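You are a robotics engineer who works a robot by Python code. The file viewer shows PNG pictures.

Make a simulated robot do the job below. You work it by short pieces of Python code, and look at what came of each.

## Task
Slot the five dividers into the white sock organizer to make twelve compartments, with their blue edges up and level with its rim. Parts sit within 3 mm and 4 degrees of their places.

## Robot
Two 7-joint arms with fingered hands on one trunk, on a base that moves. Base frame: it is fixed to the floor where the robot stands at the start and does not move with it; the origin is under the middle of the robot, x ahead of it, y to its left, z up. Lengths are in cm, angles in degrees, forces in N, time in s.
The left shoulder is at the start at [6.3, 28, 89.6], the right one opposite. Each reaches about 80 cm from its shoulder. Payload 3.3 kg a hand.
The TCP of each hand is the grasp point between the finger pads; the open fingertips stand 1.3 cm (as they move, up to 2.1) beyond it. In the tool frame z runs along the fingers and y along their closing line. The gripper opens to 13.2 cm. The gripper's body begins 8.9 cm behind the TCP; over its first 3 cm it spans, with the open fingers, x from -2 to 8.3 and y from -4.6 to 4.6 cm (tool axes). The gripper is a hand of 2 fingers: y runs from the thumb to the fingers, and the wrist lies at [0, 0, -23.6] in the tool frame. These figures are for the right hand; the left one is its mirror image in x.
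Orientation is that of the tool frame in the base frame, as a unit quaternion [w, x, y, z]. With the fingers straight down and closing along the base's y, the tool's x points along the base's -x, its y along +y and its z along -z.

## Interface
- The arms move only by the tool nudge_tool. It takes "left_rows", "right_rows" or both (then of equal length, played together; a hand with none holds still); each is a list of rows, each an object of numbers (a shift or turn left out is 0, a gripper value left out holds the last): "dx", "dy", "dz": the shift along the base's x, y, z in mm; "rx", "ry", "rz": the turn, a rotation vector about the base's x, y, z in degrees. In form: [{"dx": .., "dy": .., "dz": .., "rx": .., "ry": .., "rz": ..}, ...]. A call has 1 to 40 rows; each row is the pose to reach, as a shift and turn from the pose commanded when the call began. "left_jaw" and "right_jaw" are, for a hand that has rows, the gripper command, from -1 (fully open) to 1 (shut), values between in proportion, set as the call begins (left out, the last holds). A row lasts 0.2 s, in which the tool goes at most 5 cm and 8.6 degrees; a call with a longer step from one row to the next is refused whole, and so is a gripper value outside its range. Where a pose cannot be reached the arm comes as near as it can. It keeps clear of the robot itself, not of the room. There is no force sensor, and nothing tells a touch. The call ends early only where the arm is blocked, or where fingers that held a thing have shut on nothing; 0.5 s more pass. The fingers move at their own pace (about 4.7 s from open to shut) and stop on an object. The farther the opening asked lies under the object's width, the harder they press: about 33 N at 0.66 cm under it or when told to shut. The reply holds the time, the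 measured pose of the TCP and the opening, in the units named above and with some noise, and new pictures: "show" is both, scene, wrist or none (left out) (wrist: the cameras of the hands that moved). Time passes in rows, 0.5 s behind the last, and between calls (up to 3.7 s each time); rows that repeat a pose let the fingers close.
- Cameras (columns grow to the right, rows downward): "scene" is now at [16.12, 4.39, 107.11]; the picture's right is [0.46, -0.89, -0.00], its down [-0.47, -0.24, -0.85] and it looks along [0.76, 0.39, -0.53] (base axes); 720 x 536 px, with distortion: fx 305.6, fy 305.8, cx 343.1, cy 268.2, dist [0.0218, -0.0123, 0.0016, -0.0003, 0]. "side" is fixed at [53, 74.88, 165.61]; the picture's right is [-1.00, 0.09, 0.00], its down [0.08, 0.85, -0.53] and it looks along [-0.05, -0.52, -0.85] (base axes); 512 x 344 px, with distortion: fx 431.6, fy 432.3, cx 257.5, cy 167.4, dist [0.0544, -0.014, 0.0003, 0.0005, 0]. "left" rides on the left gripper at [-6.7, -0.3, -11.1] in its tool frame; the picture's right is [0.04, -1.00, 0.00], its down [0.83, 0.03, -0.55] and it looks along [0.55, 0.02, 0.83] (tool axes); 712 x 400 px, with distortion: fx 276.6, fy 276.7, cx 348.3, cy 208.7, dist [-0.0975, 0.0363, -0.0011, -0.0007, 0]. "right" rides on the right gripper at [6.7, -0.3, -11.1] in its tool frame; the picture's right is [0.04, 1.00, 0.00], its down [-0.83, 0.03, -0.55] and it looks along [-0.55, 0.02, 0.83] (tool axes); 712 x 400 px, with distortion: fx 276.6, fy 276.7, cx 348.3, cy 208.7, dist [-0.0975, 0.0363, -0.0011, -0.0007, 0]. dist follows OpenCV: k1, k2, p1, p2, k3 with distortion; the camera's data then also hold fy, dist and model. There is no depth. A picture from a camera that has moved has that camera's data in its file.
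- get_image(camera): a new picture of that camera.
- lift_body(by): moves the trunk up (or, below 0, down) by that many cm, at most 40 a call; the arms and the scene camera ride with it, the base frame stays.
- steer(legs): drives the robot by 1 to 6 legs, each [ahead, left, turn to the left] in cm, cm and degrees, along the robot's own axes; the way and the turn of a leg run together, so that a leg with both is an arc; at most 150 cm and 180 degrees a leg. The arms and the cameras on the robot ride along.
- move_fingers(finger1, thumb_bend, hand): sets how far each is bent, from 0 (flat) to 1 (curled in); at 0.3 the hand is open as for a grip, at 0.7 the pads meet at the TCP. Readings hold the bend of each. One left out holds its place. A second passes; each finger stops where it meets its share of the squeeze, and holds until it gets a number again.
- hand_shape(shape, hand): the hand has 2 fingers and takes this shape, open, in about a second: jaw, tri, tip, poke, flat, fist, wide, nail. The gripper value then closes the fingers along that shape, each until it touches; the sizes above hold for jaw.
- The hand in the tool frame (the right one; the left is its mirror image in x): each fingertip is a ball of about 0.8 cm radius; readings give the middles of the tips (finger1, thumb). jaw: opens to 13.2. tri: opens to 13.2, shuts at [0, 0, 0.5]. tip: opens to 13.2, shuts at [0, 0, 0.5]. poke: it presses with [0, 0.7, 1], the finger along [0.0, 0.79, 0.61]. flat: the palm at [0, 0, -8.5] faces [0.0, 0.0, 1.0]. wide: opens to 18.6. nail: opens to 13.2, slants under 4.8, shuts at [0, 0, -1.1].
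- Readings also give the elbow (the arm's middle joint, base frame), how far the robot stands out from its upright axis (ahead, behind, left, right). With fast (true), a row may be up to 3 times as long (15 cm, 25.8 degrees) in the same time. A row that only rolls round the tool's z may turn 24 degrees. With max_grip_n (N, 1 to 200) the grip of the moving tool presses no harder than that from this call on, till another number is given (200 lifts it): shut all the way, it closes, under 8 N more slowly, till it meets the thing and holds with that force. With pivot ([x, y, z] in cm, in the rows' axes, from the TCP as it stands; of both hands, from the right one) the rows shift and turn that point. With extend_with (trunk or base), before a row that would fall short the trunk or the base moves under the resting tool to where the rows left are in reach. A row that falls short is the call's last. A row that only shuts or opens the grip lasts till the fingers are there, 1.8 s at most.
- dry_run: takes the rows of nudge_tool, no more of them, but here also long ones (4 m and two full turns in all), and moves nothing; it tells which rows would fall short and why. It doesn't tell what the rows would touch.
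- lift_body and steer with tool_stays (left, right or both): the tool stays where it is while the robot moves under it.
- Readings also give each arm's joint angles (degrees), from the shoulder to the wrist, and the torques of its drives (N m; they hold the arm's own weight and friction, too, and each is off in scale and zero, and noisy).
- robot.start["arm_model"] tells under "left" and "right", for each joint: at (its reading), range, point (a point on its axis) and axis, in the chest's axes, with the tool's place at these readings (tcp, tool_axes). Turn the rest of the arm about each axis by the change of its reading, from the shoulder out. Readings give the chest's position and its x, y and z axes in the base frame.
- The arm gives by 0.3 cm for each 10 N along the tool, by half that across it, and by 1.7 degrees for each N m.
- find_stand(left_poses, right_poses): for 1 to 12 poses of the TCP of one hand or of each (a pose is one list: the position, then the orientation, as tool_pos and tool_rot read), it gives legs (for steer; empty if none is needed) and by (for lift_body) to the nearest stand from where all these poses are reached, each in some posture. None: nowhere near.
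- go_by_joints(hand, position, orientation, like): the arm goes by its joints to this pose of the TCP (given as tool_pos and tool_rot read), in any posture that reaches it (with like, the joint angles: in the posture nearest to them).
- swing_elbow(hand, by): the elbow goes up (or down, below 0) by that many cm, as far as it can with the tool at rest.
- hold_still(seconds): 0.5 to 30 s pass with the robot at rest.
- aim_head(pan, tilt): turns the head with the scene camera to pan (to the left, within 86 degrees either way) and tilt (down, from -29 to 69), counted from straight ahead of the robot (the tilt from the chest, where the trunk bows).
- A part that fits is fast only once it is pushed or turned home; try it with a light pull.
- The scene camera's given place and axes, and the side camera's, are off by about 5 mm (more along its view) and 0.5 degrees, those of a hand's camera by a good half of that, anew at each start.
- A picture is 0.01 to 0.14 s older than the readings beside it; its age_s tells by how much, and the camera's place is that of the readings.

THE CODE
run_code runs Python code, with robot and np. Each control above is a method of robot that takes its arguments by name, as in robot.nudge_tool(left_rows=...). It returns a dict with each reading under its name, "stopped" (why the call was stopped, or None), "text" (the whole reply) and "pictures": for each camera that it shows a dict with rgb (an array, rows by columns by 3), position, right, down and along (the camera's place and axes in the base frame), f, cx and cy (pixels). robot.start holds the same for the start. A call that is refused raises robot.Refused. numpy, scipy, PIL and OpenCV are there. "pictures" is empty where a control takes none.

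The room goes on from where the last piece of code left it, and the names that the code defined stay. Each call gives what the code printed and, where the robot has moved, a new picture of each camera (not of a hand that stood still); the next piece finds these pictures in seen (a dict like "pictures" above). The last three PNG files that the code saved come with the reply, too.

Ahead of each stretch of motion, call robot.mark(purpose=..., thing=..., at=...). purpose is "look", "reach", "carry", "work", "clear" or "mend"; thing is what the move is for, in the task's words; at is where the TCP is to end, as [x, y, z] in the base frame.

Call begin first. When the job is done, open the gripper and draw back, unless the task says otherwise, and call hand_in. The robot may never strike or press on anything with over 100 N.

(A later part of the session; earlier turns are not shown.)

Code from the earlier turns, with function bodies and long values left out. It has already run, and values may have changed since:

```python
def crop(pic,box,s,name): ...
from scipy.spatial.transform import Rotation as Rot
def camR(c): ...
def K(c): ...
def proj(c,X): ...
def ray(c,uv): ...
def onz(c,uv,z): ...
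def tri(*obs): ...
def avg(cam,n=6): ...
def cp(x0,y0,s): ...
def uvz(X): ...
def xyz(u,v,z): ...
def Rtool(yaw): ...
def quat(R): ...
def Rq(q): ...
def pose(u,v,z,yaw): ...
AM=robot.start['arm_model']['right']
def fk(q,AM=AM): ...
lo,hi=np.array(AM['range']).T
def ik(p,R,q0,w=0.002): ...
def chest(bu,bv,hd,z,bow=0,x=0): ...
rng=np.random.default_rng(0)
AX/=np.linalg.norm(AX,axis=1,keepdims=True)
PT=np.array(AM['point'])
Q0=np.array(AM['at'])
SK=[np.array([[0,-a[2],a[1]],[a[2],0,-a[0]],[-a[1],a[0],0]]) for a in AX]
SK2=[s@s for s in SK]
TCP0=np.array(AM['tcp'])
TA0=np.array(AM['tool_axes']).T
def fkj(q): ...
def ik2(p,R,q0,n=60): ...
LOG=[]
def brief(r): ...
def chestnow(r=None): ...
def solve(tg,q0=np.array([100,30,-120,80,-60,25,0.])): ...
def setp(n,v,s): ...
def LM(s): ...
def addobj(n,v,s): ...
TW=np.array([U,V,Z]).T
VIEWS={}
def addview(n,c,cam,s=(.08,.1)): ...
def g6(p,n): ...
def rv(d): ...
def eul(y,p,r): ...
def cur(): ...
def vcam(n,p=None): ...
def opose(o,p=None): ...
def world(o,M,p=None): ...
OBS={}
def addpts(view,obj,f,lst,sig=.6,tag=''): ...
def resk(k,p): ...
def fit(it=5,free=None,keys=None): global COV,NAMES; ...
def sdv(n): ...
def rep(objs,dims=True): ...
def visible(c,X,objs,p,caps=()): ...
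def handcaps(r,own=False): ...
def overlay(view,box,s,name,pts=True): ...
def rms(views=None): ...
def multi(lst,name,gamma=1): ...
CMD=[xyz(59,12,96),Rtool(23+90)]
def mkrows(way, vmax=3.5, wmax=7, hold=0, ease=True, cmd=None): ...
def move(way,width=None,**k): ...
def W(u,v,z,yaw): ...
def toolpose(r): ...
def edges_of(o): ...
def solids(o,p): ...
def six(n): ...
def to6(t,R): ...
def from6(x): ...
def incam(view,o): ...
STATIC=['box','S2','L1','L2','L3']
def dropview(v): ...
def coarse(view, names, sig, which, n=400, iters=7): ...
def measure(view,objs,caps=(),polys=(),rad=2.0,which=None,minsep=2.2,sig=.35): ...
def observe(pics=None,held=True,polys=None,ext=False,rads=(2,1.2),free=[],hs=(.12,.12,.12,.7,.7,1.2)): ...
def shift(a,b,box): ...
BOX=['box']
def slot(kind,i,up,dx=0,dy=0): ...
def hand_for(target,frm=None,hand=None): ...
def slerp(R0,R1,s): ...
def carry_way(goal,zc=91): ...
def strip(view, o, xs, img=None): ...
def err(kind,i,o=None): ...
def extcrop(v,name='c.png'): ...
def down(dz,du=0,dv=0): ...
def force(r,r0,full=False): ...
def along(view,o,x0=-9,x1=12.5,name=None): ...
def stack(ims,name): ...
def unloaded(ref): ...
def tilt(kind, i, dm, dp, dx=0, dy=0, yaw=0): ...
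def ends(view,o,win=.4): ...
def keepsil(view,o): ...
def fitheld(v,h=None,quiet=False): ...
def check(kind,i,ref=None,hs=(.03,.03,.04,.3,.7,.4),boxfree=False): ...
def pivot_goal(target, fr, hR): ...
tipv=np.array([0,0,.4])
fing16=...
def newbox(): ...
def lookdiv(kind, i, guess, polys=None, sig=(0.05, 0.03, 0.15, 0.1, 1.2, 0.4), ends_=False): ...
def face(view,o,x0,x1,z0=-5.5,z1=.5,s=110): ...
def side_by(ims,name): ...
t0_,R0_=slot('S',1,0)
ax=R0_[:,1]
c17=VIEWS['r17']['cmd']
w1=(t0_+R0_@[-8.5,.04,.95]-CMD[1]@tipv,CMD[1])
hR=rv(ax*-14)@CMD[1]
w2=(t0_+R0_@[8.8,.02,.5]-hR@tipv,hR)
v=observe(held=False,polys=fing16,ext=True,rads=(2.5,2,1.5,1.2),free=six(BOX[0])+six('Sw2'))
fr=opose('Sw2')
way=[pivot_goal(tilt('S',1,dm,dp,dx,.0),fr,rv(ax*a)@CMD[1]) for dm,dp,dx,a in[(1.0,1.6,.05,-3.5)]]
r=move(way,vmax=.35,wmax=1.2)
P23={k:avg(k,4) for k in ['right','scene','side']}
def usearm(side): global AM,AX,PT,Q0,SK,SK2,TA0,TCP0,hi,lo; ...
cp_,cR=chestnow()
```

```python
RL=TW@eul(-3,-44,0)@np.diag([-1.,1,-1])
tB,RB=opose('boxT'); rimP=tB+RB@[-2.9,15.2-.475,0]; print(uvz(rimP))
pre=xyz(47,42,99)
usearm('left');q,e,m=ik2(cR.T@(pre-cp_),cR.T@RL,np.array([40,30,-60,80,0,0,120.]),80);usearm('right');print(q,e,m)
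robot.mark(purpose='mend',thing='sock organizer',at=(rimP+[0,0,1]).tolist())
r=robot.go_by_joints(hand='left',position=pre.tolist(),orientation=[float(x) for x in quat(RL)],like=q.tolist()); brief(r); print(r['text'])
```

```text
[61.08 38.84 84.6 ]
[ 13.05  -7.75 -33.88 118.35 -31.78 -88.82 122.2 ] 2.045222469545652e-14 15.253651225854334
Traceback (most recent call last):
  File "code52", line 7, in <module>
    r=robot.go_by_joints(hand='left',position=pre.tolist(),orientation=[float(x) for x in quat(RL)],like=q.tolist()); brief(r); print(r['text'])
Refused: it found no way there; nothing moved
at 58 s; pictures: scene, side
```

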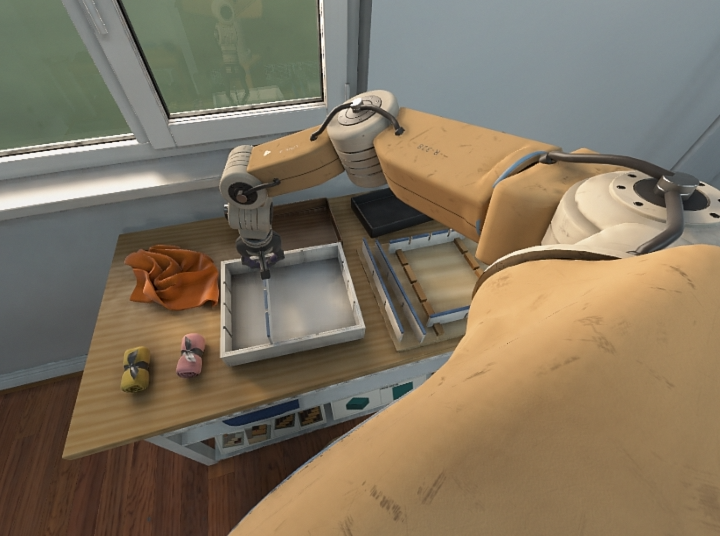

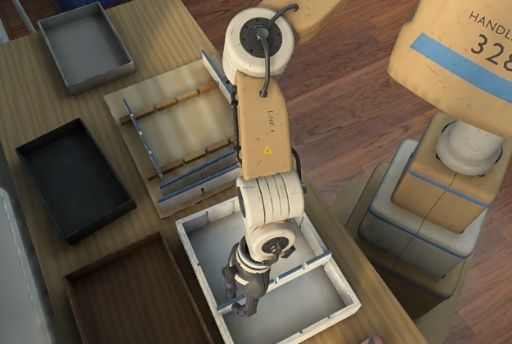

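```python
r0=LOG[-1]; LC=[np.array(r0['left_tool_pos']),Rq(r0['left_tool_rot'])]
usearm('left')
for spin in(0,90,180,-90):
    R=RL@rv([0,0,spin]); sols=[]
    for i in range(14):
        q,e,m=ik2(cR.T@(xyz(60.5,38.9,85.5)-cp_),cR.T@R,rng.uniform(lo,hi),60)
        if e<.05 and not any(np.abs(q-s).max()<12 for s in sols): sols.append(q);print(spin,q.round(0),round(m),fkj(q)[3][3])
    print('  stand',robot.find_stand(left_poses=[[*map(float,xyz(60.5,38.9,85.5)),*map(float,quat(R))]])['text'].replace('\n',' '))
usearm('right')
way=[(xyz(40,48,118),slerp(LC[1],RL,.8)),(xyz(54,41,94),RL),(xyz(60.5,38.9,85.5),RL)]
print(robot.dry_run(left_rows=mkrows(way,cmd=LC))['text'])
```

```text
0 [ 38. -12. -61.  58.  -7. -47. 129.] 11 [ 19.98  19.57 -21.18]
0 [ 30. -17. -48.  58.   3. -48. 106.] 6 [ 16.91  17.33 -22.57]
0 [  71.  -14. -116.   56.  -24.  -30. -153.] 9 [ 27.35  18.22 -10.13]
  stand legs: [] by: -20.0
90 [ 42. -10. -66.  58. -11. -46.  49.] 13 [ 21.31  20.18 -20.21]
90 [ 28. -19. -44.  58.   5. -48.  10.] 4 [ 16.2   16.65 -22.7 ]
90 [ 36. -13. -58.  58.  -5. -48.  35.] 10 [ 19.37  19.21 -21.55]
90 [  65.  -11. -104.   56.  -24.  -34.  103.] 12 [ 26.78  19.48 -12.41]
  stand legs: [] by: -20.0
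180 [ 44. -10. -70.  58. -13. -45. -35.] 13 [ 22.03  20.43 -19.58]
180 [ 33. -14. -54.  58.  -2. -48. -63.] 9 [ 18.42  18.57 -22.04]
180 [  67.  -12. -109.   56.  -24.  -32.   18.] 11 [ 27.04  19.05 -11.55]
180 [ 39. -11. -62.  58.  -8. -47. -48.] 12 [ 20.4   19.78 -20.89]
  stand legs: [] by: -20.0
-90 [ 57.  -9. -90.  57. -21. -39. -95.] 14 [ 25.4   20.49 -15.38]
-90 [  48.   -9.  -77.   57.  -16.  -44. -114.] 14 [ 23.39  20.7  -18.17]
-90 [  72.  -15. -118.   56.  -24.  -29.  -60.] 8 [27.4  17.92 -9.68]
  stand legs: [] by: -20.0
left hand would fall short: row 1, 2, 3, 4, 5, 6, 7, 8, 9, 10, 11, 12, 13, 14, 15, 16, 17, 18, 19, 20, 21, 22, 23, 24 (row 1: joint 2, 6 at its end (1 is at the shoulder); short by 0.9 cm and 1.0 degrees; another posture of the arm reaches the last pose; with extend_with the robot looks for a place from which the rows are in reach)
left fingertips at the last pose, as now bent (base frame): [[38.0, 66.4, 85.3], [43.1, 52.4, 85.3]]
at 58 s; pictures: scene, side
```

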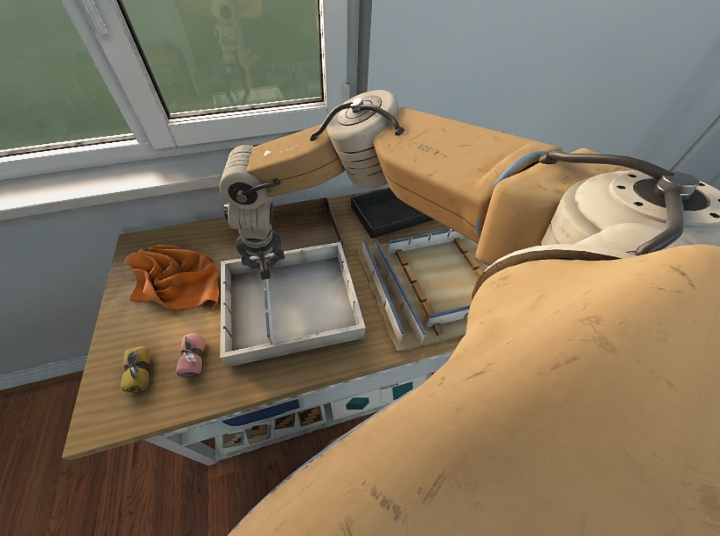

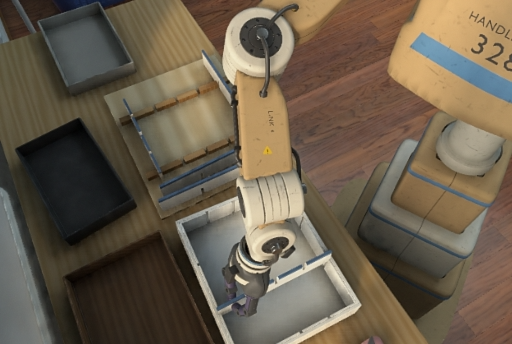

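```python
usearm('left')
qa=np.array(LOG[-1]['left_joint angles'])
pre=xyz(54,42,95); qb,e,m=ik2(cR.T@(pre-cp_),cR.T@RL,np.array([44,-10,-70,58,-13,-45,140.]),20); print(qb,e,m,fkj(qb)[3][3])
def dev(q0,q1):
    X=np.array([cR@fkj(q0+(q1-q0)*s)[0]+cp_ for s in np.linspace(0,1,15)]);d=X[-1]-X[0];t=np.clip((X-X[0])@d/(d@d),0,1)
    return np.linalg.norm(X-X[0]-t[:,None]*d,axis=1).max(),min(X[0,2],X[-1,2])-X[:,2].min(),np.linalg.norm(np.diff(X,axis=0),axis=1).sum()
for s in np.linspace(0,1,11):
    p,R,_,pts_=fkj(qa+(qb-qa)*s);print(round(s,1),'tcp',uvz(cR@p+cp_).round(),'chest frame',p.round(),'wrist',pts_[5].round(),'elbow',pts_[3].round())
print(dev(qa,qb))
for s in(.4,.5,.6): print(s,dev(qa,qa+(qb-qa)*s),dev(qa+(qb-qa)*s,qb))
usearm('right')
```

```text
[ 32.53  -1.01 -47.1   95.49 -35.35 -71.44 145.11] 1.0048591735576161e-14 21.991922744884796 [ 19.02  25.33 -23.34]
0.0 tcp [ 12.  48. 140.] chest frame [12. 21. 13.] wrist [ 7. 21. 36.] elbow [ 1. 42. 26.]
0.1 tcp [ 12.  45. 144.] chest frame [10. 20. 16.] wrist [11. 32. 36.] elbow [ 1. 48. 21.]
0.2 tcp [ 14.  48. 151.] chest frame [13. 20. 23.] wrist [15. 42. 33.] elbow [ 1. 53. 15.]
0.3 tcp [ 17.  57. 158.] chest frame [20. 27. 30.] wrist [20. 50. 26.] elbow [ 3. 56.  8.]
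0.4 tcp [ 21.  72. 159.] chest frame [31. 37. 31.] wrist [25. 55. 17.] elbow [ 4. 57.  0.]
0.5 tcp [ 27.  86. 150.] chest frame [44. 45. 23.] wrist [31. 55.  6.] elbow [ 7. 56. -7.]
0.6 tcp [ 36.  92. 134.] chest frame [56. 46.  7.] wrist [35. 50. -4.] elbow [ 10.  52. -13.]
0.7 tcp [ 46.  87. 117.] chest frame [ 62.  37. -10.] wrist [ 38.  41. -12.] elbow [ 13.  47. -19.]
0.8 tcp [ 53.  74. 104.] chest frame [ 61.  22. -23.] wrist [ 39.  29. -17.] elbow [ 16.  41. -22.]
0.9 tcp [56. 57. 96.] chest frame [ 54.   6. -31.] wrist [ 37.  16. -18.] elbow [ 18.  33. -24.]
1.0 tcp [54. 42. 95.] chest frame [ 45.  -6. -32.] wrist [ 31.   4. -16.] elbow [ 19.  25. -23.]
(np.float64(47.40312408742812), np.float64(0.0), np.float64(151.28089693553156))
0.4 (np.float64(9.52794068384115), np.float64(0.0), np.float64(40.406535999150066)) (np.float64(32.96227375589053), np.float64(0.024970263386862257), np.float64(111.6560130513761))
0.5 (np.float64(14.993589303755023), np.float64(0.0), np.float64(58.104865091177174)) (np.float64(23.65042933031487), np.float64(0.08465223301116964), np.float64(93.98041862813119))
0.6 (np.float64(21.580164806626712), np.float64(0.0), np.float64(77.37079957905232)) (np.float64(14.93613502588997), np.float64(0.11826133041142839), np.float64(74.66245985345026))
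at 58 s; pictures: none, as the robot has not moved
```

```python
from scipy.optimize import minimize
usearm('left')
def clear(q0,q1):
    c=99
    for s in np.linspace(0,1,8)[1:]:
        p,R,_,pts_=fkj(q0+(q1-q0)*s)
        for x in(p,pts_[5]): c=min(c,np.linalg.norm(np.maximum(np.abs(x-[0,0,-12])-[14,24,18],0)),np.linalg.norm(x-[3,0,20])-12)
    return c
def cost(qm):
    a,b=dev(qa,qm),dev(qm,qb)
    return a[2]+b[2]+3*max(0,a[0]-11)+3*max(0,b[0]-11)+10*max(0,a[1]-2)+10*max(0,b[1]-1)+10*max(0,9-clear(qa,qm))+10*max(0,14-clear(qm,qb))+.003*((qm-(qa+qb)/2)**2).sum()
s=minimize(cost,(qa+qb)/2,method='Powell',bounds=list(zip(lo+10,hi-10)),options=dict(maxfev=900)); qm=s.x
pm,Rm,_,_=fkj(qm); print(qm,dev(qa,qm),dev(qm,qb),clear(qa,qm),clear(qm,qb),pm,uvz(cR@pm+cp_))
for s_ in np.linspace(0,1,6):
    p,R,_,pts_=fkj(qm+(qb-qm)*s_);print('tcp',uvz(cR@p+cp_).round(),'wrist',uvz(cR@pts_[5]+cp_).round())
usearm('right')
```

```text
[  9.23  50.79 -34.28 115.7   16.63  44.2   91.05] (np.float64(10.99999623622345), np.float64(0.0), np.float64(40.60294599138015)) (np.float64(8.18027296006913), np.float64(0.0), np.float64(42.47587507395458)) 6.592562448294231 17.22942548991289 [36.07 17.49 -4.35] [ 34.57  57.22 123.11]
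tcp [ 35.  57. 123.] wrist [ 20.  68. 108.]
tcp [ 44.  57. 117.] wrist [ 24.  65. 107.]
tcp [ 51.  55. 109.] wrist [ 28.  60. 106.]
tcp [ 55.  50. 102.] wrist [ 32.  55. 107.]
tcp [55. 45. 97.] wrist [ 35.  49. 109.]
tcp [54. 42. 95.] wrist [ 38.  43. 112.]
at 58 s; pictures: none, as the robot has not moved
```

```python
r=robot.go_by_joints(hand='left',position=(cR@pm+cp_).tolist(),orientation=[float(x) for x in quat(cR@Rm)],like=qm.tolist()); brief(r); print(r['left_joint angles'])
r=robot.go_by_joints(hand='left',position=pre.tolist(),orientation=[float(x) for x in quat(RL)],like=qb.tolist()); brief(r); print(r['text'])
```

```text
Traceback (most recent call last):
  File "code56", line 2, in <module>
    r=robot.go_by_joints(hand='left',position=(cR@pm+cp_).tolist(),orientation=[float(x) for x in quat(cR@Rm)],like=qm.tolist()); brief(r); print(r['left_joint angles'])
Refused: it found no way there; nothing moved
at 58 s; pictures: scene, side
```

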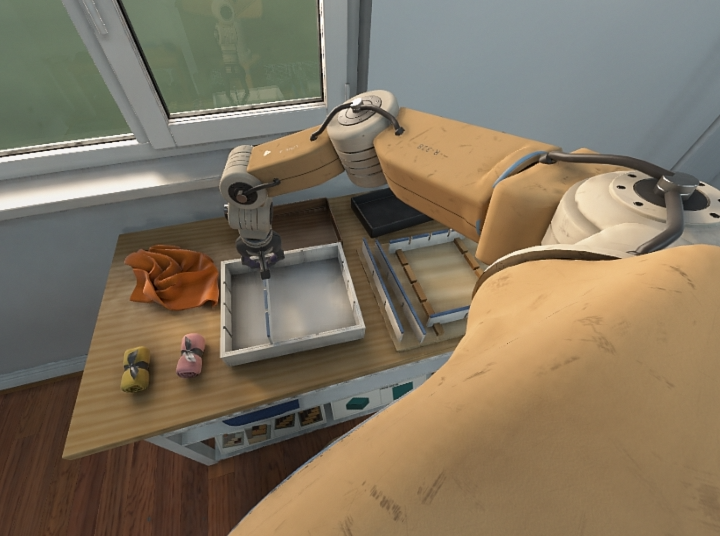

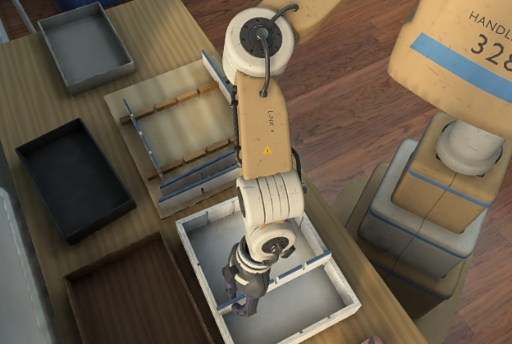

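```python
def jpath(qs,cmd,n=300):
    usearm('left'); cp_,cR=chestnow(); out=[]; qs=np.array(qs)
    for s in np.linspace(0,1,n):
        c=qs.copy()
        while len(c)>1: c=c[:-1]*(1-s)+c[1:]*s
        p,R,_,_=fkj(c[0]); out.append((cR@p+cp_,Rot.from_matrix(cR@R).as_matrix()))
    usearm('right'); return out
def rows_of(path,cmd,vmax=4.5,wmax=8):
    s=np.r_[0,np.cumsum([max(np.linalg.norm(b[0]-a[0])/vmax,np.degrees(Rot.from_matrix(b[1]@a[1].T).magnitude())/wmax) for a,b in zip(path,path[1:])])]
    n=int(np.ceil(s[-1]));idx=[np.abs(s-x).argmin() for x in np.linspace(0,s[-1],n+1)[1:]]
    return [dict(zip(['dx','dy','dz','rx','ry','rz'],map(float,np.r_[(path[i][0]-cmd[0])*10,Rot.from_matrix(path[i][1]@cmd[1].T).as_rotvec(degrees=True)]))) for i in idx]
cands={'A':[qa,[5,100,0,110,40,50,60],[10,30,-40,120,0,10,110],qb],'B':[qa,[5,110,20,100,30,60,60],[20,40,-30,115,0,0,110],qb],'C':[qa,qb]}
for k,qs in cands.items():
    pa=jpath(qs,LC); rows=rows_of(pa,LC); print(k,len(rows),[uvz(p[0]).round().tolist() for p in pa[::40]])
    if len(rows)>40: rows=rows_of(pa,LC,9,16)
    print(robot.dry_run(left_rows=rows)['text'])
```

```text
A 44 [[12.0, 48.0, 140.0], [14.0, 47.0, 143.0], [20.0, 55.0, 147.0], [28.0, 69.0, 143.0], [38.0, 74.0, 128.0], [48.0, 67.0, 112.0], [54.0, 52.0, 102.0], [55.0, 43.0, 96.0]]
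left hand would fall short: row 12 (row 12: joint 6 at its end (1 is at the shoulder); short by 4.1 cm and 281.0 degrees; another posture of the arm reaches the last pose; with extend_with the robot looks for a place from which the rows are in reach)
left fingertips at the last pose, as now bent (base frame): [[30.8, 66.8, 94.8], [35.9, 52.8, 94.8]]
B 45 [[12.0, 48.0, 140.0], [14.0, 46.0, 144.0], [19.0, 53.0, 151.0], [26.0, 69.0, 150.0], [35.0, 81.0, 137.0], [46.0, 78.0, 118.0], [54.0, 63.0, 104.0], [55.0, 47.0, 96.0]]
left hand would fall short: row 12 (row 12: joint 1, 5 at its end (1 is at the shoulder); short by 5.2 cm and 321.0 degrees; another posture of the arm reaches the last pose; with extend_with the robot looks for a place from which the rows are in reach)
left fingertips at the last pose, as now bent (base frame): [[30.8, 66.8, 94.8], [35.9, 52.8, 94.8]]
C 49 [[12.0, 48.0, 140.0], [12.0, 45.0, 146.0], [15.0, 53.0, 156.0], [21.0, 72.0, 158.0], [30.0, 89.0, 145.0], [43.0, 90.0, 122.0], [53.0, 73.0, 103.0], [55.0, 51.0, 95.0]]
left hand would fall short: row 12, 19, 20, 21, 22, 23, 24, 25 (row 12: joint 1, 5 at its end (1 is at the shoulder); short by 5.9 cm and 322.0 degrees; another posture of the arm reaches the last pose; with extend_with the robot looks for a place from which the rows are in reach)
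left fingertips at the last pose, as now bent (base frame): [[30.8, 66.8, 94.8], [35.9, 52.8, 94.8]]
at 58 s; pictures: scene, side
```

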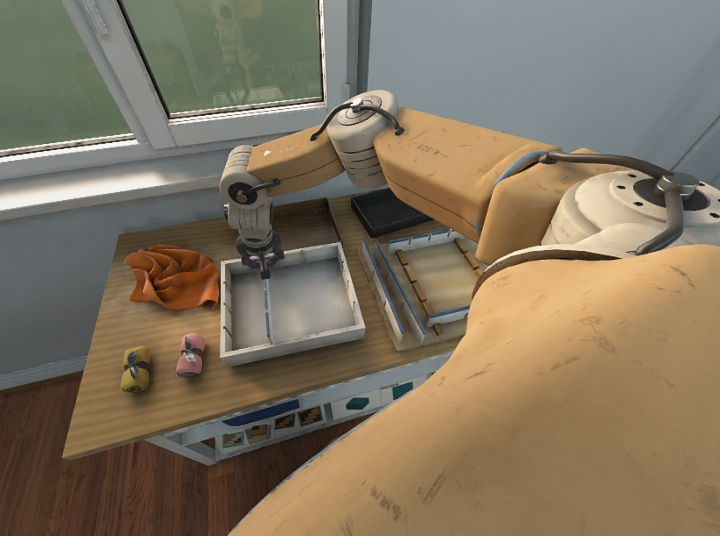

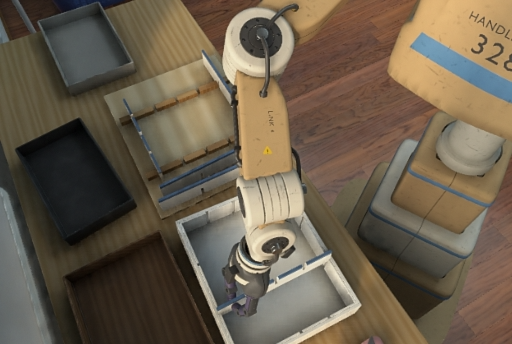

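```python
def rows_of(path,cmd,vmax=4.5,wmax=8):
    s=np.r_[0,np.cumsum([max(np.linalg.norm(b[0]-a[0])/vmax,np.degrees(Rot.from_matrix(b[1]@a[1].T).magnitude())/wmax) for a,b in zip(path,path[1:])])]
    n=int(np.ceil(s[-1]));idx=[np.abs(s-x).argmin() for x in np.linspace(0,s[-1],n+1)[1:]];out=[];last=np.zeros(3)
    for i in idx:
        w=Rot.from_matrix(path[i][1]@cmd[1].T).as_rotvec(degrees=True);w2=w-360*w/(np.linalg.norm(w)+1e-9)
        last=w if np.linalg.norm(w-last)<np.linalg.norm(w2-last) else w2
        out.append(dict(zip(['dx','dy','dz','rx','ry','rz'],map(float,np.r_[(path[i][0]-cmd[0])*10,last]))))
    return out
qb2=qb.copy();qb2[6]-=180
cands={'A':[qa,[5,100,0,110,40,50,60],[10,30,-40,120,0,10,110],qb],'A2':[qa,[5,100,0,110,40,50,15],[10,30,-40,120,0,10,-10],qb2],'A3':[qa,[15,110,0,110,30,50,25],[25,40,-60,120,-30,20,0],qb2],'A4':[qa,[15,110,0,110,30,50,70],[25,40,-60,120,-30,20,110],qb]}
for k,qs in cands.items():
    pa=jpath(qs,LC); rows=rows_of(pa,LC); print(k,len(rows),[uvz(p[0]).round().tolist() for p in pa[::40]],[round(np.linalg.norm([x['rx'],x['ry'],x['rz']])) for x in rows[::5]])
    if len(rows)>40: rows=rows_of(pa,LC,9,16)
    print(robot.dry_run(left_rows=rows)['text'])
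```

```text
A 44 [[12.0, 48.0, 140.0], [14.0, 47.0, 143.0], [20.0, 55.0, 147.0], [28.0, 69.0, 143.0], [38.0, 74.0, 128.0], [48.0, 67.0, 112.0], [54.0, 52.0, 102.0], [55.0, 43.0, 96.0]] [8, 48, 88, 126, 164, 200, 233, 263, 293]
every row is in reach
left fingertips at the last pose, as now bent (base frame): [[30.8, 66.7, 94.8], [35.9, 52.8, 94.8]]
A2 38 [[12.0, 48.0, 140.0], [14.0, 47.0, 143.0], [20.0, 55.0, 147.0], [28.0, 69.0, 143.0], [38.0, 74.0, 128.0], [48.0, 67.0, 112.0], [54.0, 52.0, 102.0], [55.0, 43.0, 96.0]] [8, 46, 85, 124, 161, 184, 183, 159]
left hand would fall short: row 23, 24, 25, 26, 27, 28, 29, 30, 31, 32, 33, 34, 35, 36, 37, 38 (row 23: joint 1, 5 at its end (1 is at the shoulder); short by 1.3 cm and 2.0 degrees; another posture of the arm reaches the last pose; with extend_with the robot looks for a place from which the rows are in reach)
left fingertips at the last pose, as now bent (base frame): [[35.9, 52.9, 94.8], [30.8, 66.8, 94.8]]
A3 35 [[12.0, 48.0, 140.0], [14.0, 47.0, 143.0], [21.0, 55.0, 146.0], [30.0, 67.0, 140.0], [39.0, 69.0, 123.0], [47.0, 59.0, 108.0], [51.0, 47.0, 99.0], [54.0, 41.0, 96.0]] [8, 47, 87, 127, 161, 173, 161]
left hand would fall short: row 24, 25, 26, 27, 28, 29, 30, 31, 32, 33, 34, 35 (row 24: joint 1, 5 at its end (1 is at the shoulder); short by 2.1 cm and 2.0 degrees; another posture of the arm reaches the last pose; with extend_with the robot looks for a place from which the rows are in reach)
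left fingertips at the last pose, as now bent (base frame): [[35.9, 52.9, 94.8], [30.8, 66.8, 94.8]]
A4 43 [[12.0, 48.0, 140.0], [14.0, 47.0, 143.0], [21.0, 55.0, 146.0], [30.0, 67.0, 140.0], [39.0, 69.0, 123.0], [47.0, 59.0, 108.0], [51.0, 47.0, 99.0], [54.0, 41.0, 96.0]] [8, 47, 87, 126, 164, 200, 232, 262, 297]
left hand would fall short: row 17, 18, 19, 20, 21, 22 (row 17: joint 1, 5 at its end (1 is at the shoulder); short by 8.3 cm and 25.0 degrees; another posture of the arm reaches the last pose; with extend_with the robot looks for a place from which the rows are in reach)
left fingertips at the last pose, as now bent (base frame): [[30.8, 66.7, 94.8], [35.9, 52.8, 94.8]]
at 58 s; pictures: scene, side
```

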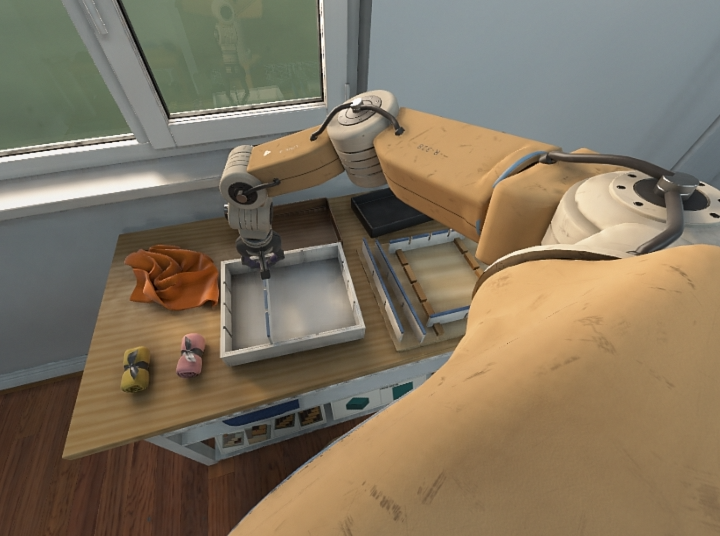

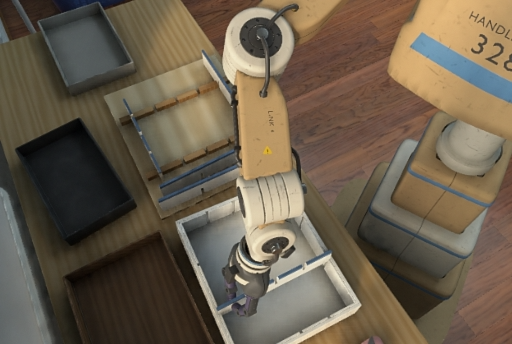

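```python
pa=jpath(cands['A'],LC); k=130
rows=rows_of(pa[:k+1],LC); d=robot.dry_run(left_rows=rows)['text']; print(len(rows),d)
if d.startswith('every'):
    r=robot.nudge_tool(left_rows=rows,left_jaw=1.0); brief(r); LC=[pa[k][0],pa[k][1]]
    print(r['left_joint angles'],np.array(r['left_tool_pos'])-LC[0],np.degrees(Rot.from_matrix(Rq(r['left_tool_rot'])@LC[1].T).magnitude()))
    pb=pa[k:]+[(pre+(xyz(59.8,39.0,88.5)-pre)*s,RL) for s in np.linspace(0,1,30)]
    rows=rows_of(pb,LC,4,8); d=robot.dry_run(left_rows=rows)['text']; print(len(rows),d)
    if d.startswith('every') and r['stopped'] is None and np.linalg.norm(np.array(r['left_tool_pos'])-LC[0])<1:
        r=robot.nudge_tool(left_rows=rows); brief(r); LC=[pb[-1][0],RL]; print(r['text']); print(uvz(r['left_tool_pos']))
```

```text
25 every row is in reach
left fingertips at the last pose, as now bent (base frame): [[-3.9, 74.8, 145.9], [4.1, 79.7, 134.3]]
Traceback (most recent call last):
  File "code59", line 5, in <module>
    r=robot.nudge_tool(left_rows=rows,left_jaw=1.0); brief(r); LC=[pa[k][0],pa[k][1]]
Refused: row 11 steps farther than a row can; nothing moved
at 58 s; pictures: scene, side
```

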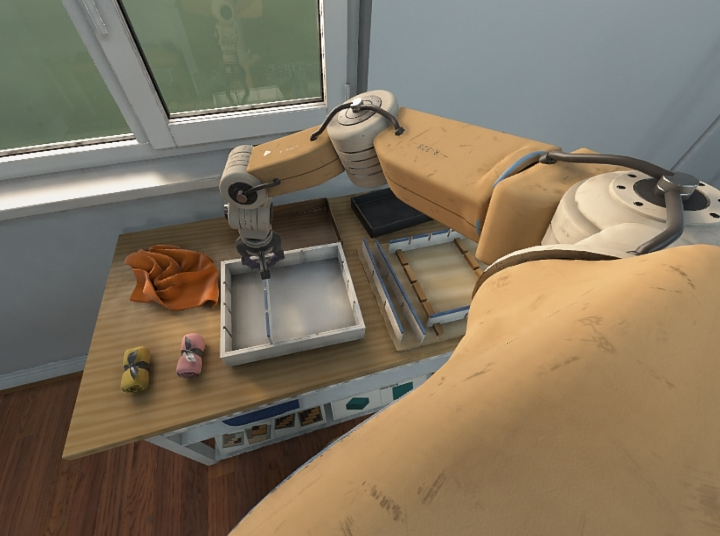

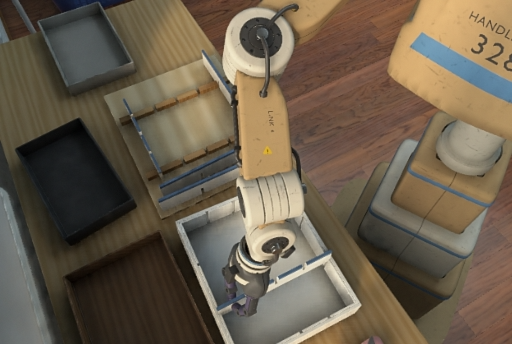

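```python
pa=jpath(cands['A'],LC,1200); k=520
rows=rows_of(pa[:k+1],LC,4,7.4); d=robot.dry_run(left_rows=rows)['text']; print(len(rows),d)
if d.startswith('every'):
    r=robot.nudge_tool(left_rows=rows,left_jaw=1.0); brief(r); LC=[pa[k][0],pa[k][1]]
    print(r['left_joint angles'],np.array(r['left_tool_pos'])-LC[0],np.degrees(Rot.from_matrix(Rq(r['left_tool_rot'])@LC[1].T).magnitude()))
    pb=pa[k:]+[(pre+(xyz(59.8,39.0,88.5)-pre)*s,RL) for s in np.linspace(0,1,100)]
    rows=rows_of(pb,LC,4,7.4); d=robot.dry_run(left_rows=rows)['text']; print(len(rows),d)
    if d.startswith('every') and r['stopped'] is None and np.linalg.norm(np.array(r['left_tool_pos'])-LC[0])<1:
        r=robot.nudge_tool(left_rows=rows); brief(r); LC=[pb[-1][0],RL]; print(r['text']); print(uvz(r['left_tool_pos']))
```

```text
27 every row is in reach
left fingertips at the last pose, as now bent (base frame): [[-3.9, 74.6, 146.0], [4.0, 79.7, 134.4]]
t 64.7 stop None uvz [72.28 28.85 86.08] yaw-23,p,r [ -0.01 -18.56   4.02] w 0.03 q [82.6, 19.7, -108.5, 63.3, -59.4, -14.6, 75.6] tq [17.64, -0.62, 5.19, -1.09, 0.62, -0.56, 0.01]
[5.2, 80.1, -4.7, 112.6, 29.8, 37.8, 80.0] [-0.33 -0.04  0.06] 0.3869990946948064
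24 every row is in reach
left fingertips at the last pose, as now bent (base frame): [[39.7, 59.7, 88.3], [40.5, 57.5, 88.3]]
t 70.5 stop None uvz [72.4  28.68 86.02] yaw-23,p,r [ -0.03 -18.43   4.04] w 0.03 q [82.6, 19.8, -108.5, 63.6, -59.5, -14.9, 75.9] tq [16.82, -0.4, 4.84, -0.8, 0.44, -0.19, -0.03]
time: 70.5
left_tool_pos: [39.45, 59.04, 88.71]
left_tool_rot: [0.367, -0.164, 0.913, 0.065]
left_gripper_width: 0.06
left_shape: jaw
left_bend: [0.72, 0.69]
left_fingertips: [[0.0, 0.46, 0.4], [-0.01, -0.89, 0.4]]
left_joint angles: [41.4, -6.6, -64.4, 70.4, -16.1, -55.2, 143.2]
left_joint torques: [10.9, -5.45, 4.11, 4.06, 0.85, 0.45, 0.01]
left_elbow: [-2.89, 56.65, 107.25]
right_tool_pos: [55.44, 54.69, 86.02]
right_tool_rot: [0.15, -0.202, 0.966, 0.066]
right_gripper_width: 0.03
right_shape: jaw
right_bend: [0.7, 0.7]
right_fingertips: [[-0.11, 0.79, 0.51], [-0.03, -0.8, 0.39]]
right_joint angles: [82.6, 19.8, -108.5, 63.6, -59.5, -14.9, 75.9]
right_joint torques: [16.82, -0.4, 4.84, -0.8, 0.44, -0.19, -0.03]
right_elbow: [48.91, 30.49, 123.04]
left joints allow a turn about the tool's z of: [170.0, -20.0]
trunk travel left (down, up): [-56.1, 20.0]
robot x, y, heading: [2.79, 26.26, 55.0]
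stands out: [56.1, 29.4, 33.6, 42.9]
chest position: [3.21, 26.61, 127.84]
chest axes: [[0.577, 0.8167, -0.0136], [-0.8167, 0.577, 0.0012], [0.0088, 0.0104, 0.9999]]
head pan, tilt: [-46.0, 50.0]
[59.38 38.93 88.71]
at 70 s; pictures: scene, left, side
```

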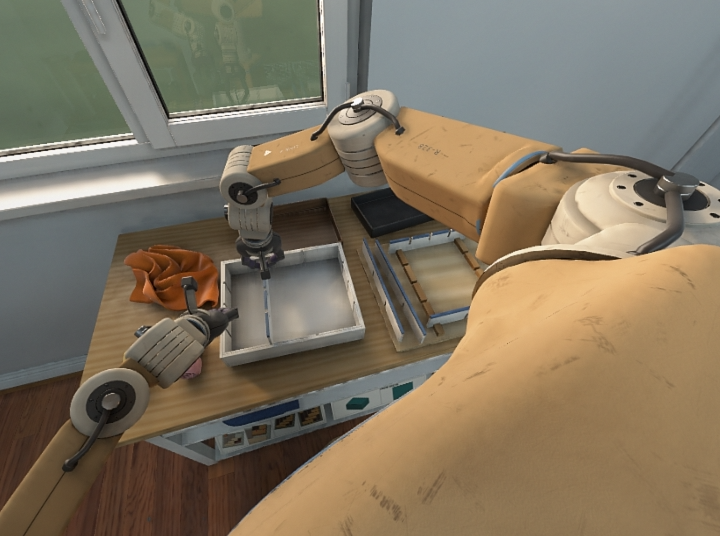

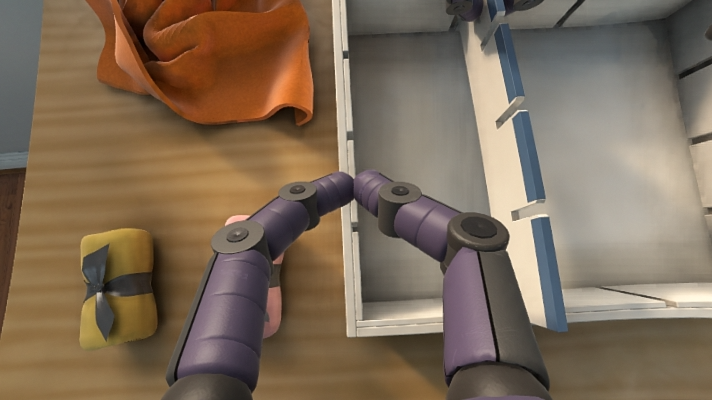

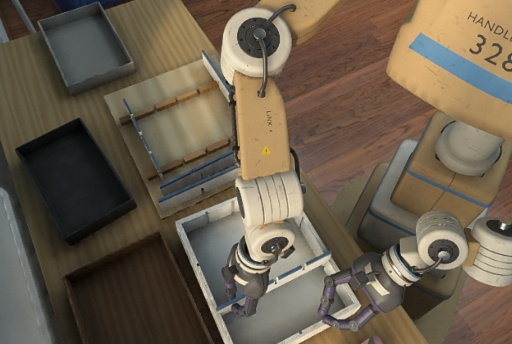

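```python
PL={k:avg(k,6) for k in ['left','side','scene']}; LREF=LOG[-1]
multi([(PL['left'],(480,250,590,350),12)],'a.png')
addview('l1',PL['left'],'left',(.2,.2))
fingL=[[(160,400),(208,228),(245,215),(278,180),(335,166),(375,166),(425,180),(460,208),(512,222),(556,400),(440,400),(436,262),(375,235),(354,200),(318,226),(275,262),(260,400)]]
tb0,Rb0=opose(BOX[0]);tw,Rw=opose('Sw2');tB,RB=opose('boxT');addobj('SwT',to6(tB+RB@Rb0.T@(tw-tb0),RB@Rb0.T@Rw),[1,1,1,3,3,3])
measure('l1',['boxT','SwT'],polys=fingL,which=[]);print(coarse('l1',six('vl1'),[.25]*3+[.4]*3,['boxT','SwT'],n=700,iters=9))
for rad in(2.5,1.5,1.2):
    measure('l1',['boxT','SwT'],polys=fingL,rad=rad);fit(3,six('vl1')+six('SwT'),[k for k in OBS if k[0]=='l1'])
rms(['l1']);print(g6(cur(),'vl1')); b_=BOX[0];BOX[0]='boxT';err('S',1,'SwT');BOX[0]=b_
overlay('l1',(320,0,712,360),4,'b.png')
c=vcam('l1');t_=np.array(LREF['left_tool_pos']);R_=Rq(LREF['left_tool_rot']);tipm=t_+R_@[0,-.2,.4]
print('by readings',(tipm-tB)@RB,'by camera',(c['position']+ray(c,[354,186])[0]*np.linalg.norm([6.7,11.5])-tB)@RB)
```

```text
(np.float64(0.47766328253427737), np.float64(0.8021309190798448))
{('l1', 'boxT'): (796, 0.45), ('l1', 'SwT'): (816, 0.29)}
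[0.06 0.21 0.01 0.38 0.28 0.16]
mm (along,across,above rim) bottom -,+: [ -1.03   0.34 -10.04] [ -1.9    0.21 -30.37]  top -,+: [ 3.26  0.38 39.6 ] [ 2.38  0.25 19.27] ypr [-0.03  4.93 -0.05]
by readings [-4.1  14.57  3.9 ] by camera [-4.09 14.34  3.92]
at 70 s; pictures: a.png, b.png
```

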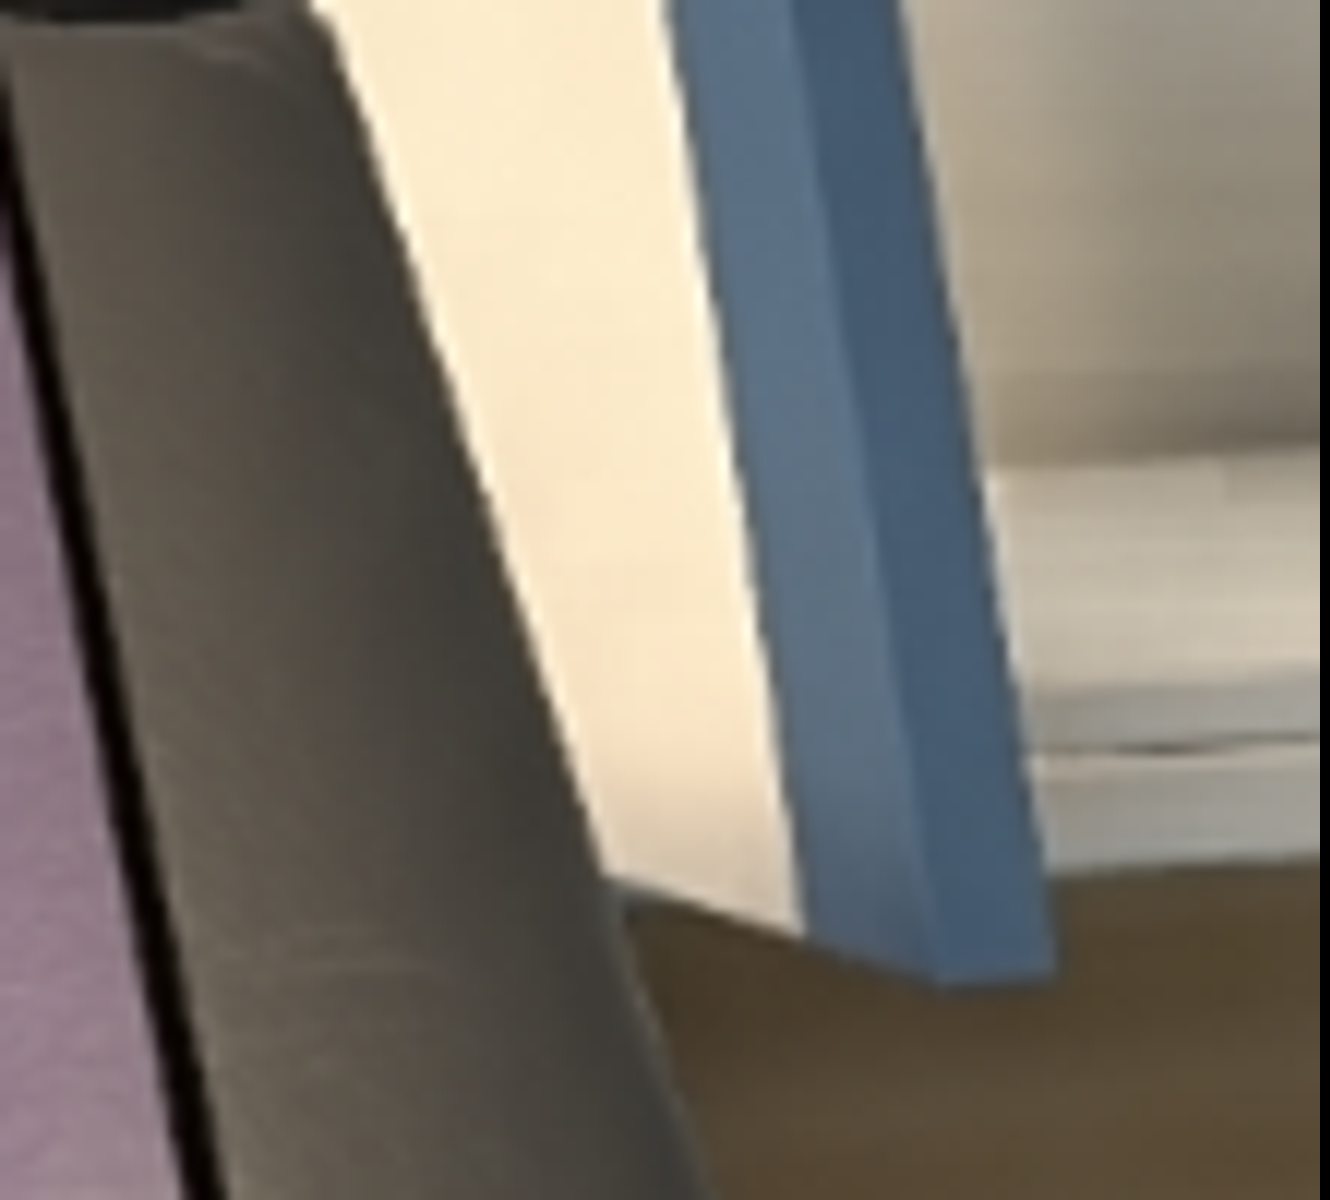

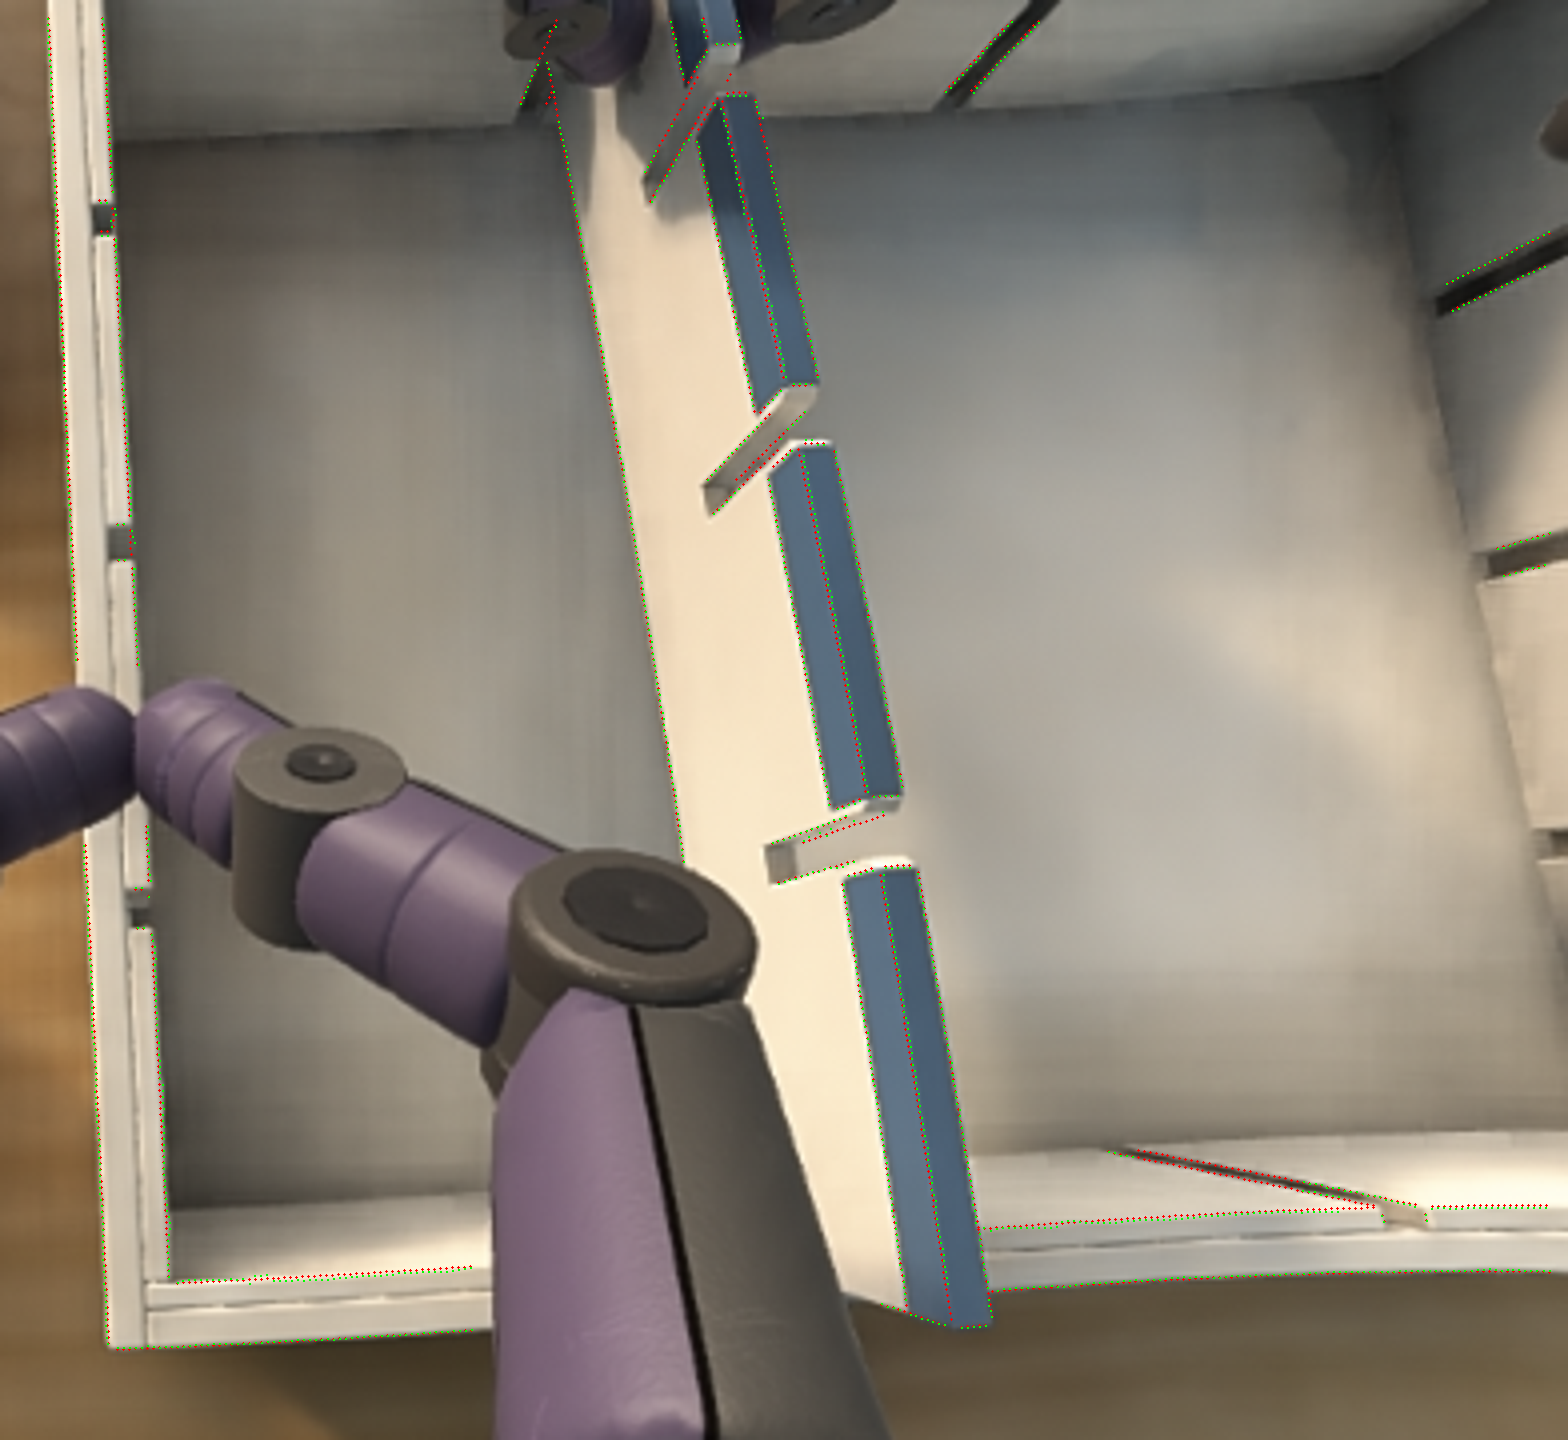

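```python
def forceL(r,r0):
    usearm('left');F=force({'right_joint angles':r['left_joint angles'],'right_joint torques':r['left_joint torques'],'chest axes':r['chest axes']},{'right_joint torques':r0['left_joint torques']});usearm('right');return F
def moveL(way,**k):
    ex={a:k.pop(a) for a in ['left_jaw'] if a in k}
    r=robot.nudge_tool(left_rows=mkrows(way,cmd=LC,**k),**ex); LC[:]=[way[-1][0].copy(),way[-1][1].copy()]; brief(r)
    print('  left',uvz(r['left_tool_pos']),'meas-cmd',uvz(np.array(r['left_tool_pos'])-LC[0]),'w',r['left_gripper_width'],'FL',forceL(r,LREF)); return r
tipnow=tB+RB@[-4.1,14.4,3.9]
on=tB+RB@[-1.4,14.72,0]
way=[(LC[0]+np.r_[on[:2],z]-tipnow,RL) for z in(86,84.7)]
print(robot.dry_run(left_rows=mkrows(way+[(way[-1][0]-[0,0,1],RL)],cmd=LC))['text'])
r=moveL(way,vmax=.6); print('FR',force(r,VIEWS['r22']['r']))
```

```text
left hand would fall short: row 2 (row 2: the arm would meet the robot's body; short by 0.9 cm and 0.0 degrees; the last pose is in reach with the trunk moved by -5.0 cm; with extend_with the robot looks for a place from which the rows are in reach)
left fingertips at the last pose, as now bent (base frame): [[42.3, 61.0, 83.6], [42.7, 59.8, 83.6]]
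t 73.0 stop None uvz [72.45 28.66 85.95] yaw-23,p,r [ -0.03 -18.32   4.06] w 0.02 q [82.5, 19.7, -108.5, 63.5, -59.4, -14.8, 75.8] tq [17.14, -0.97, 5.3, -0.7, 0.51, -0.27, -0.04]
  left [62.53 38.92 85.7 ] meas-cmd [-0.21 -0.33  0.92] w 0.12 FL [-0.9  -0.5   5.93]
FR [ 0.75 -0.79 -3.19]
at 73 s; pictures: scene, left, side
```

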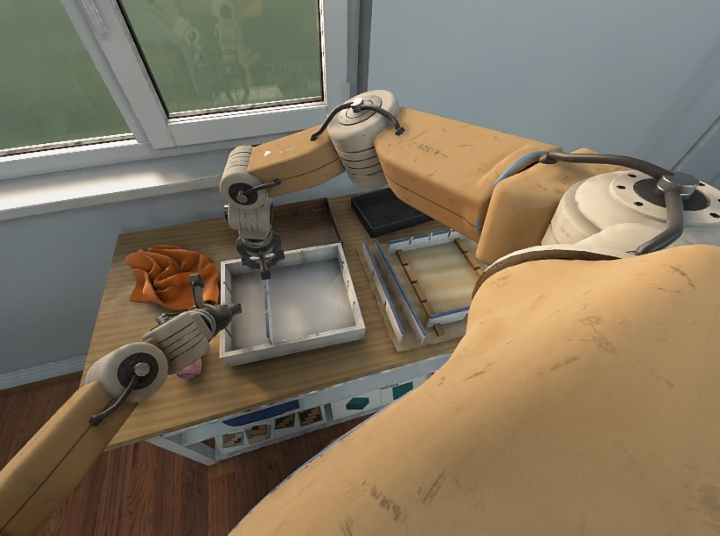

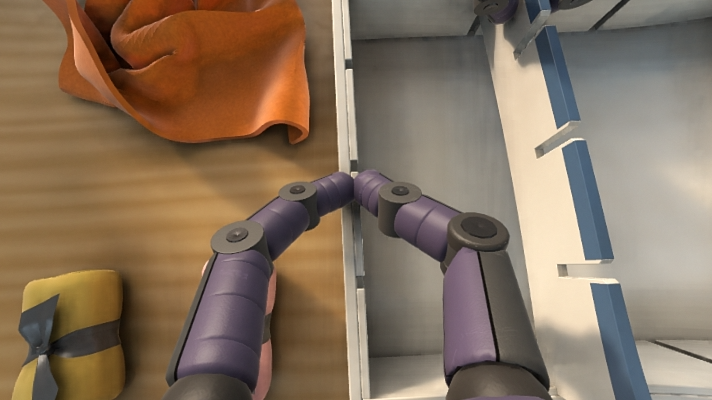

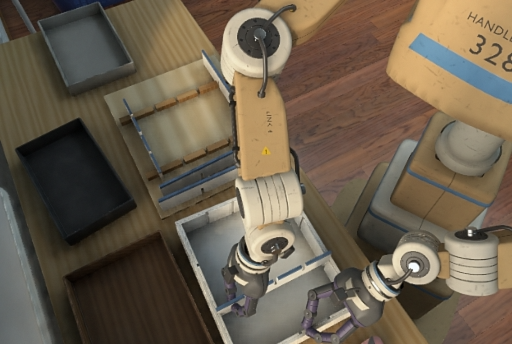

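```python
print(r['text']); usearm('left'); print(fkj(np.array(r['left_joint angles']))[3][3],fkj(np.array(LREF['left_joint angles']))[3][3]); usearm('right')
print(robot.dry_run(left_rows=[dict(dz=-3),dict(dz=-6),dict(dz=-10),dict(dz=-20)])['text'])
```

```text
time: 73.0
left_tool_pos: [42.35, 60.26, 85.7]
left_tool_rot: [0.369, -0.162, 0.913, 0.064]
left_gripper_width: 0.12
left_shape: jaw
left_bend: [0.72, 0.69]
left_fingertips: [[0.0, 0.46, 0.4], [-0.01, -0.89, 0.4]]
left_joint angles: [52.0, -12.3, -78.7, 50.1, -17.9, -39.5, 159.1]
left_joint torques: [9.99, -3.71, 3.22, 2.15, -0.01, 0.08, 0.09]
left_elbow: [1.06, 56.62, 111.11]
left hand out of reach, approached as far as the arm can: row 10 (row 10: the arm would meet the robot's body; short by 0.4 cm and 0.0 degrees)
right_tool_pos: [55.49, 54.69, 85.95]
right_tool_rot: [0.149, -0.202, 0.966, 0.066]
right_gripper_width: 0.02
right_shape: jaw
right_bend: [0.7, 0.7]
right_fingertips: [[-0.11, 0.79, 0.51], [-0.03, -0.8, 0.39]]
right_joint angles: [82.5, 19.7, -108.5, 63.5, -59.4, -14.8, 75.8]
right_joint torques: [17.14, -0.97, 5.3, -0.7, 0.51, -0.27, -0.04]
right_elbow: [49.0, 30.36, 123.09]
left joints allow a turn about the tool's z of: [60.0, 0.0]
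trunk travel left (down, up): [-56.1, 20.0]
robot x, y, heading: [2.8, 26.26, 55.0]
stands out: [56.2, 29.4, 34.0, 42.9]
chest position: [3.26, 26.62, 127.82]
chest axes: [[0.5769, 0.8167, -0.0138], [-0.8167, 0.577, 0.0015], [0.0092, 0.0104, 0.9999]]
head pan, tilt: [-46.0, 50.0]
[ 24.04  18.99 -16.57] [ 21.61  22.03 -20.53]
left hand would fall short: row 3, 4 (row 3: the arm would meet the robot's body; short by 0.4 cm and 0.0 degrees; the last pose is in reach with the trunk moved by -5.0 cm; with extend_with the robot looks for a place from which the rows are in reach)
left fingertips at the last pose, as now bent (base frame): [[42.2, 61.0, 83.2], [42.6, 59.8, 83.2]]
at 73 s; pictures: scene, side
```

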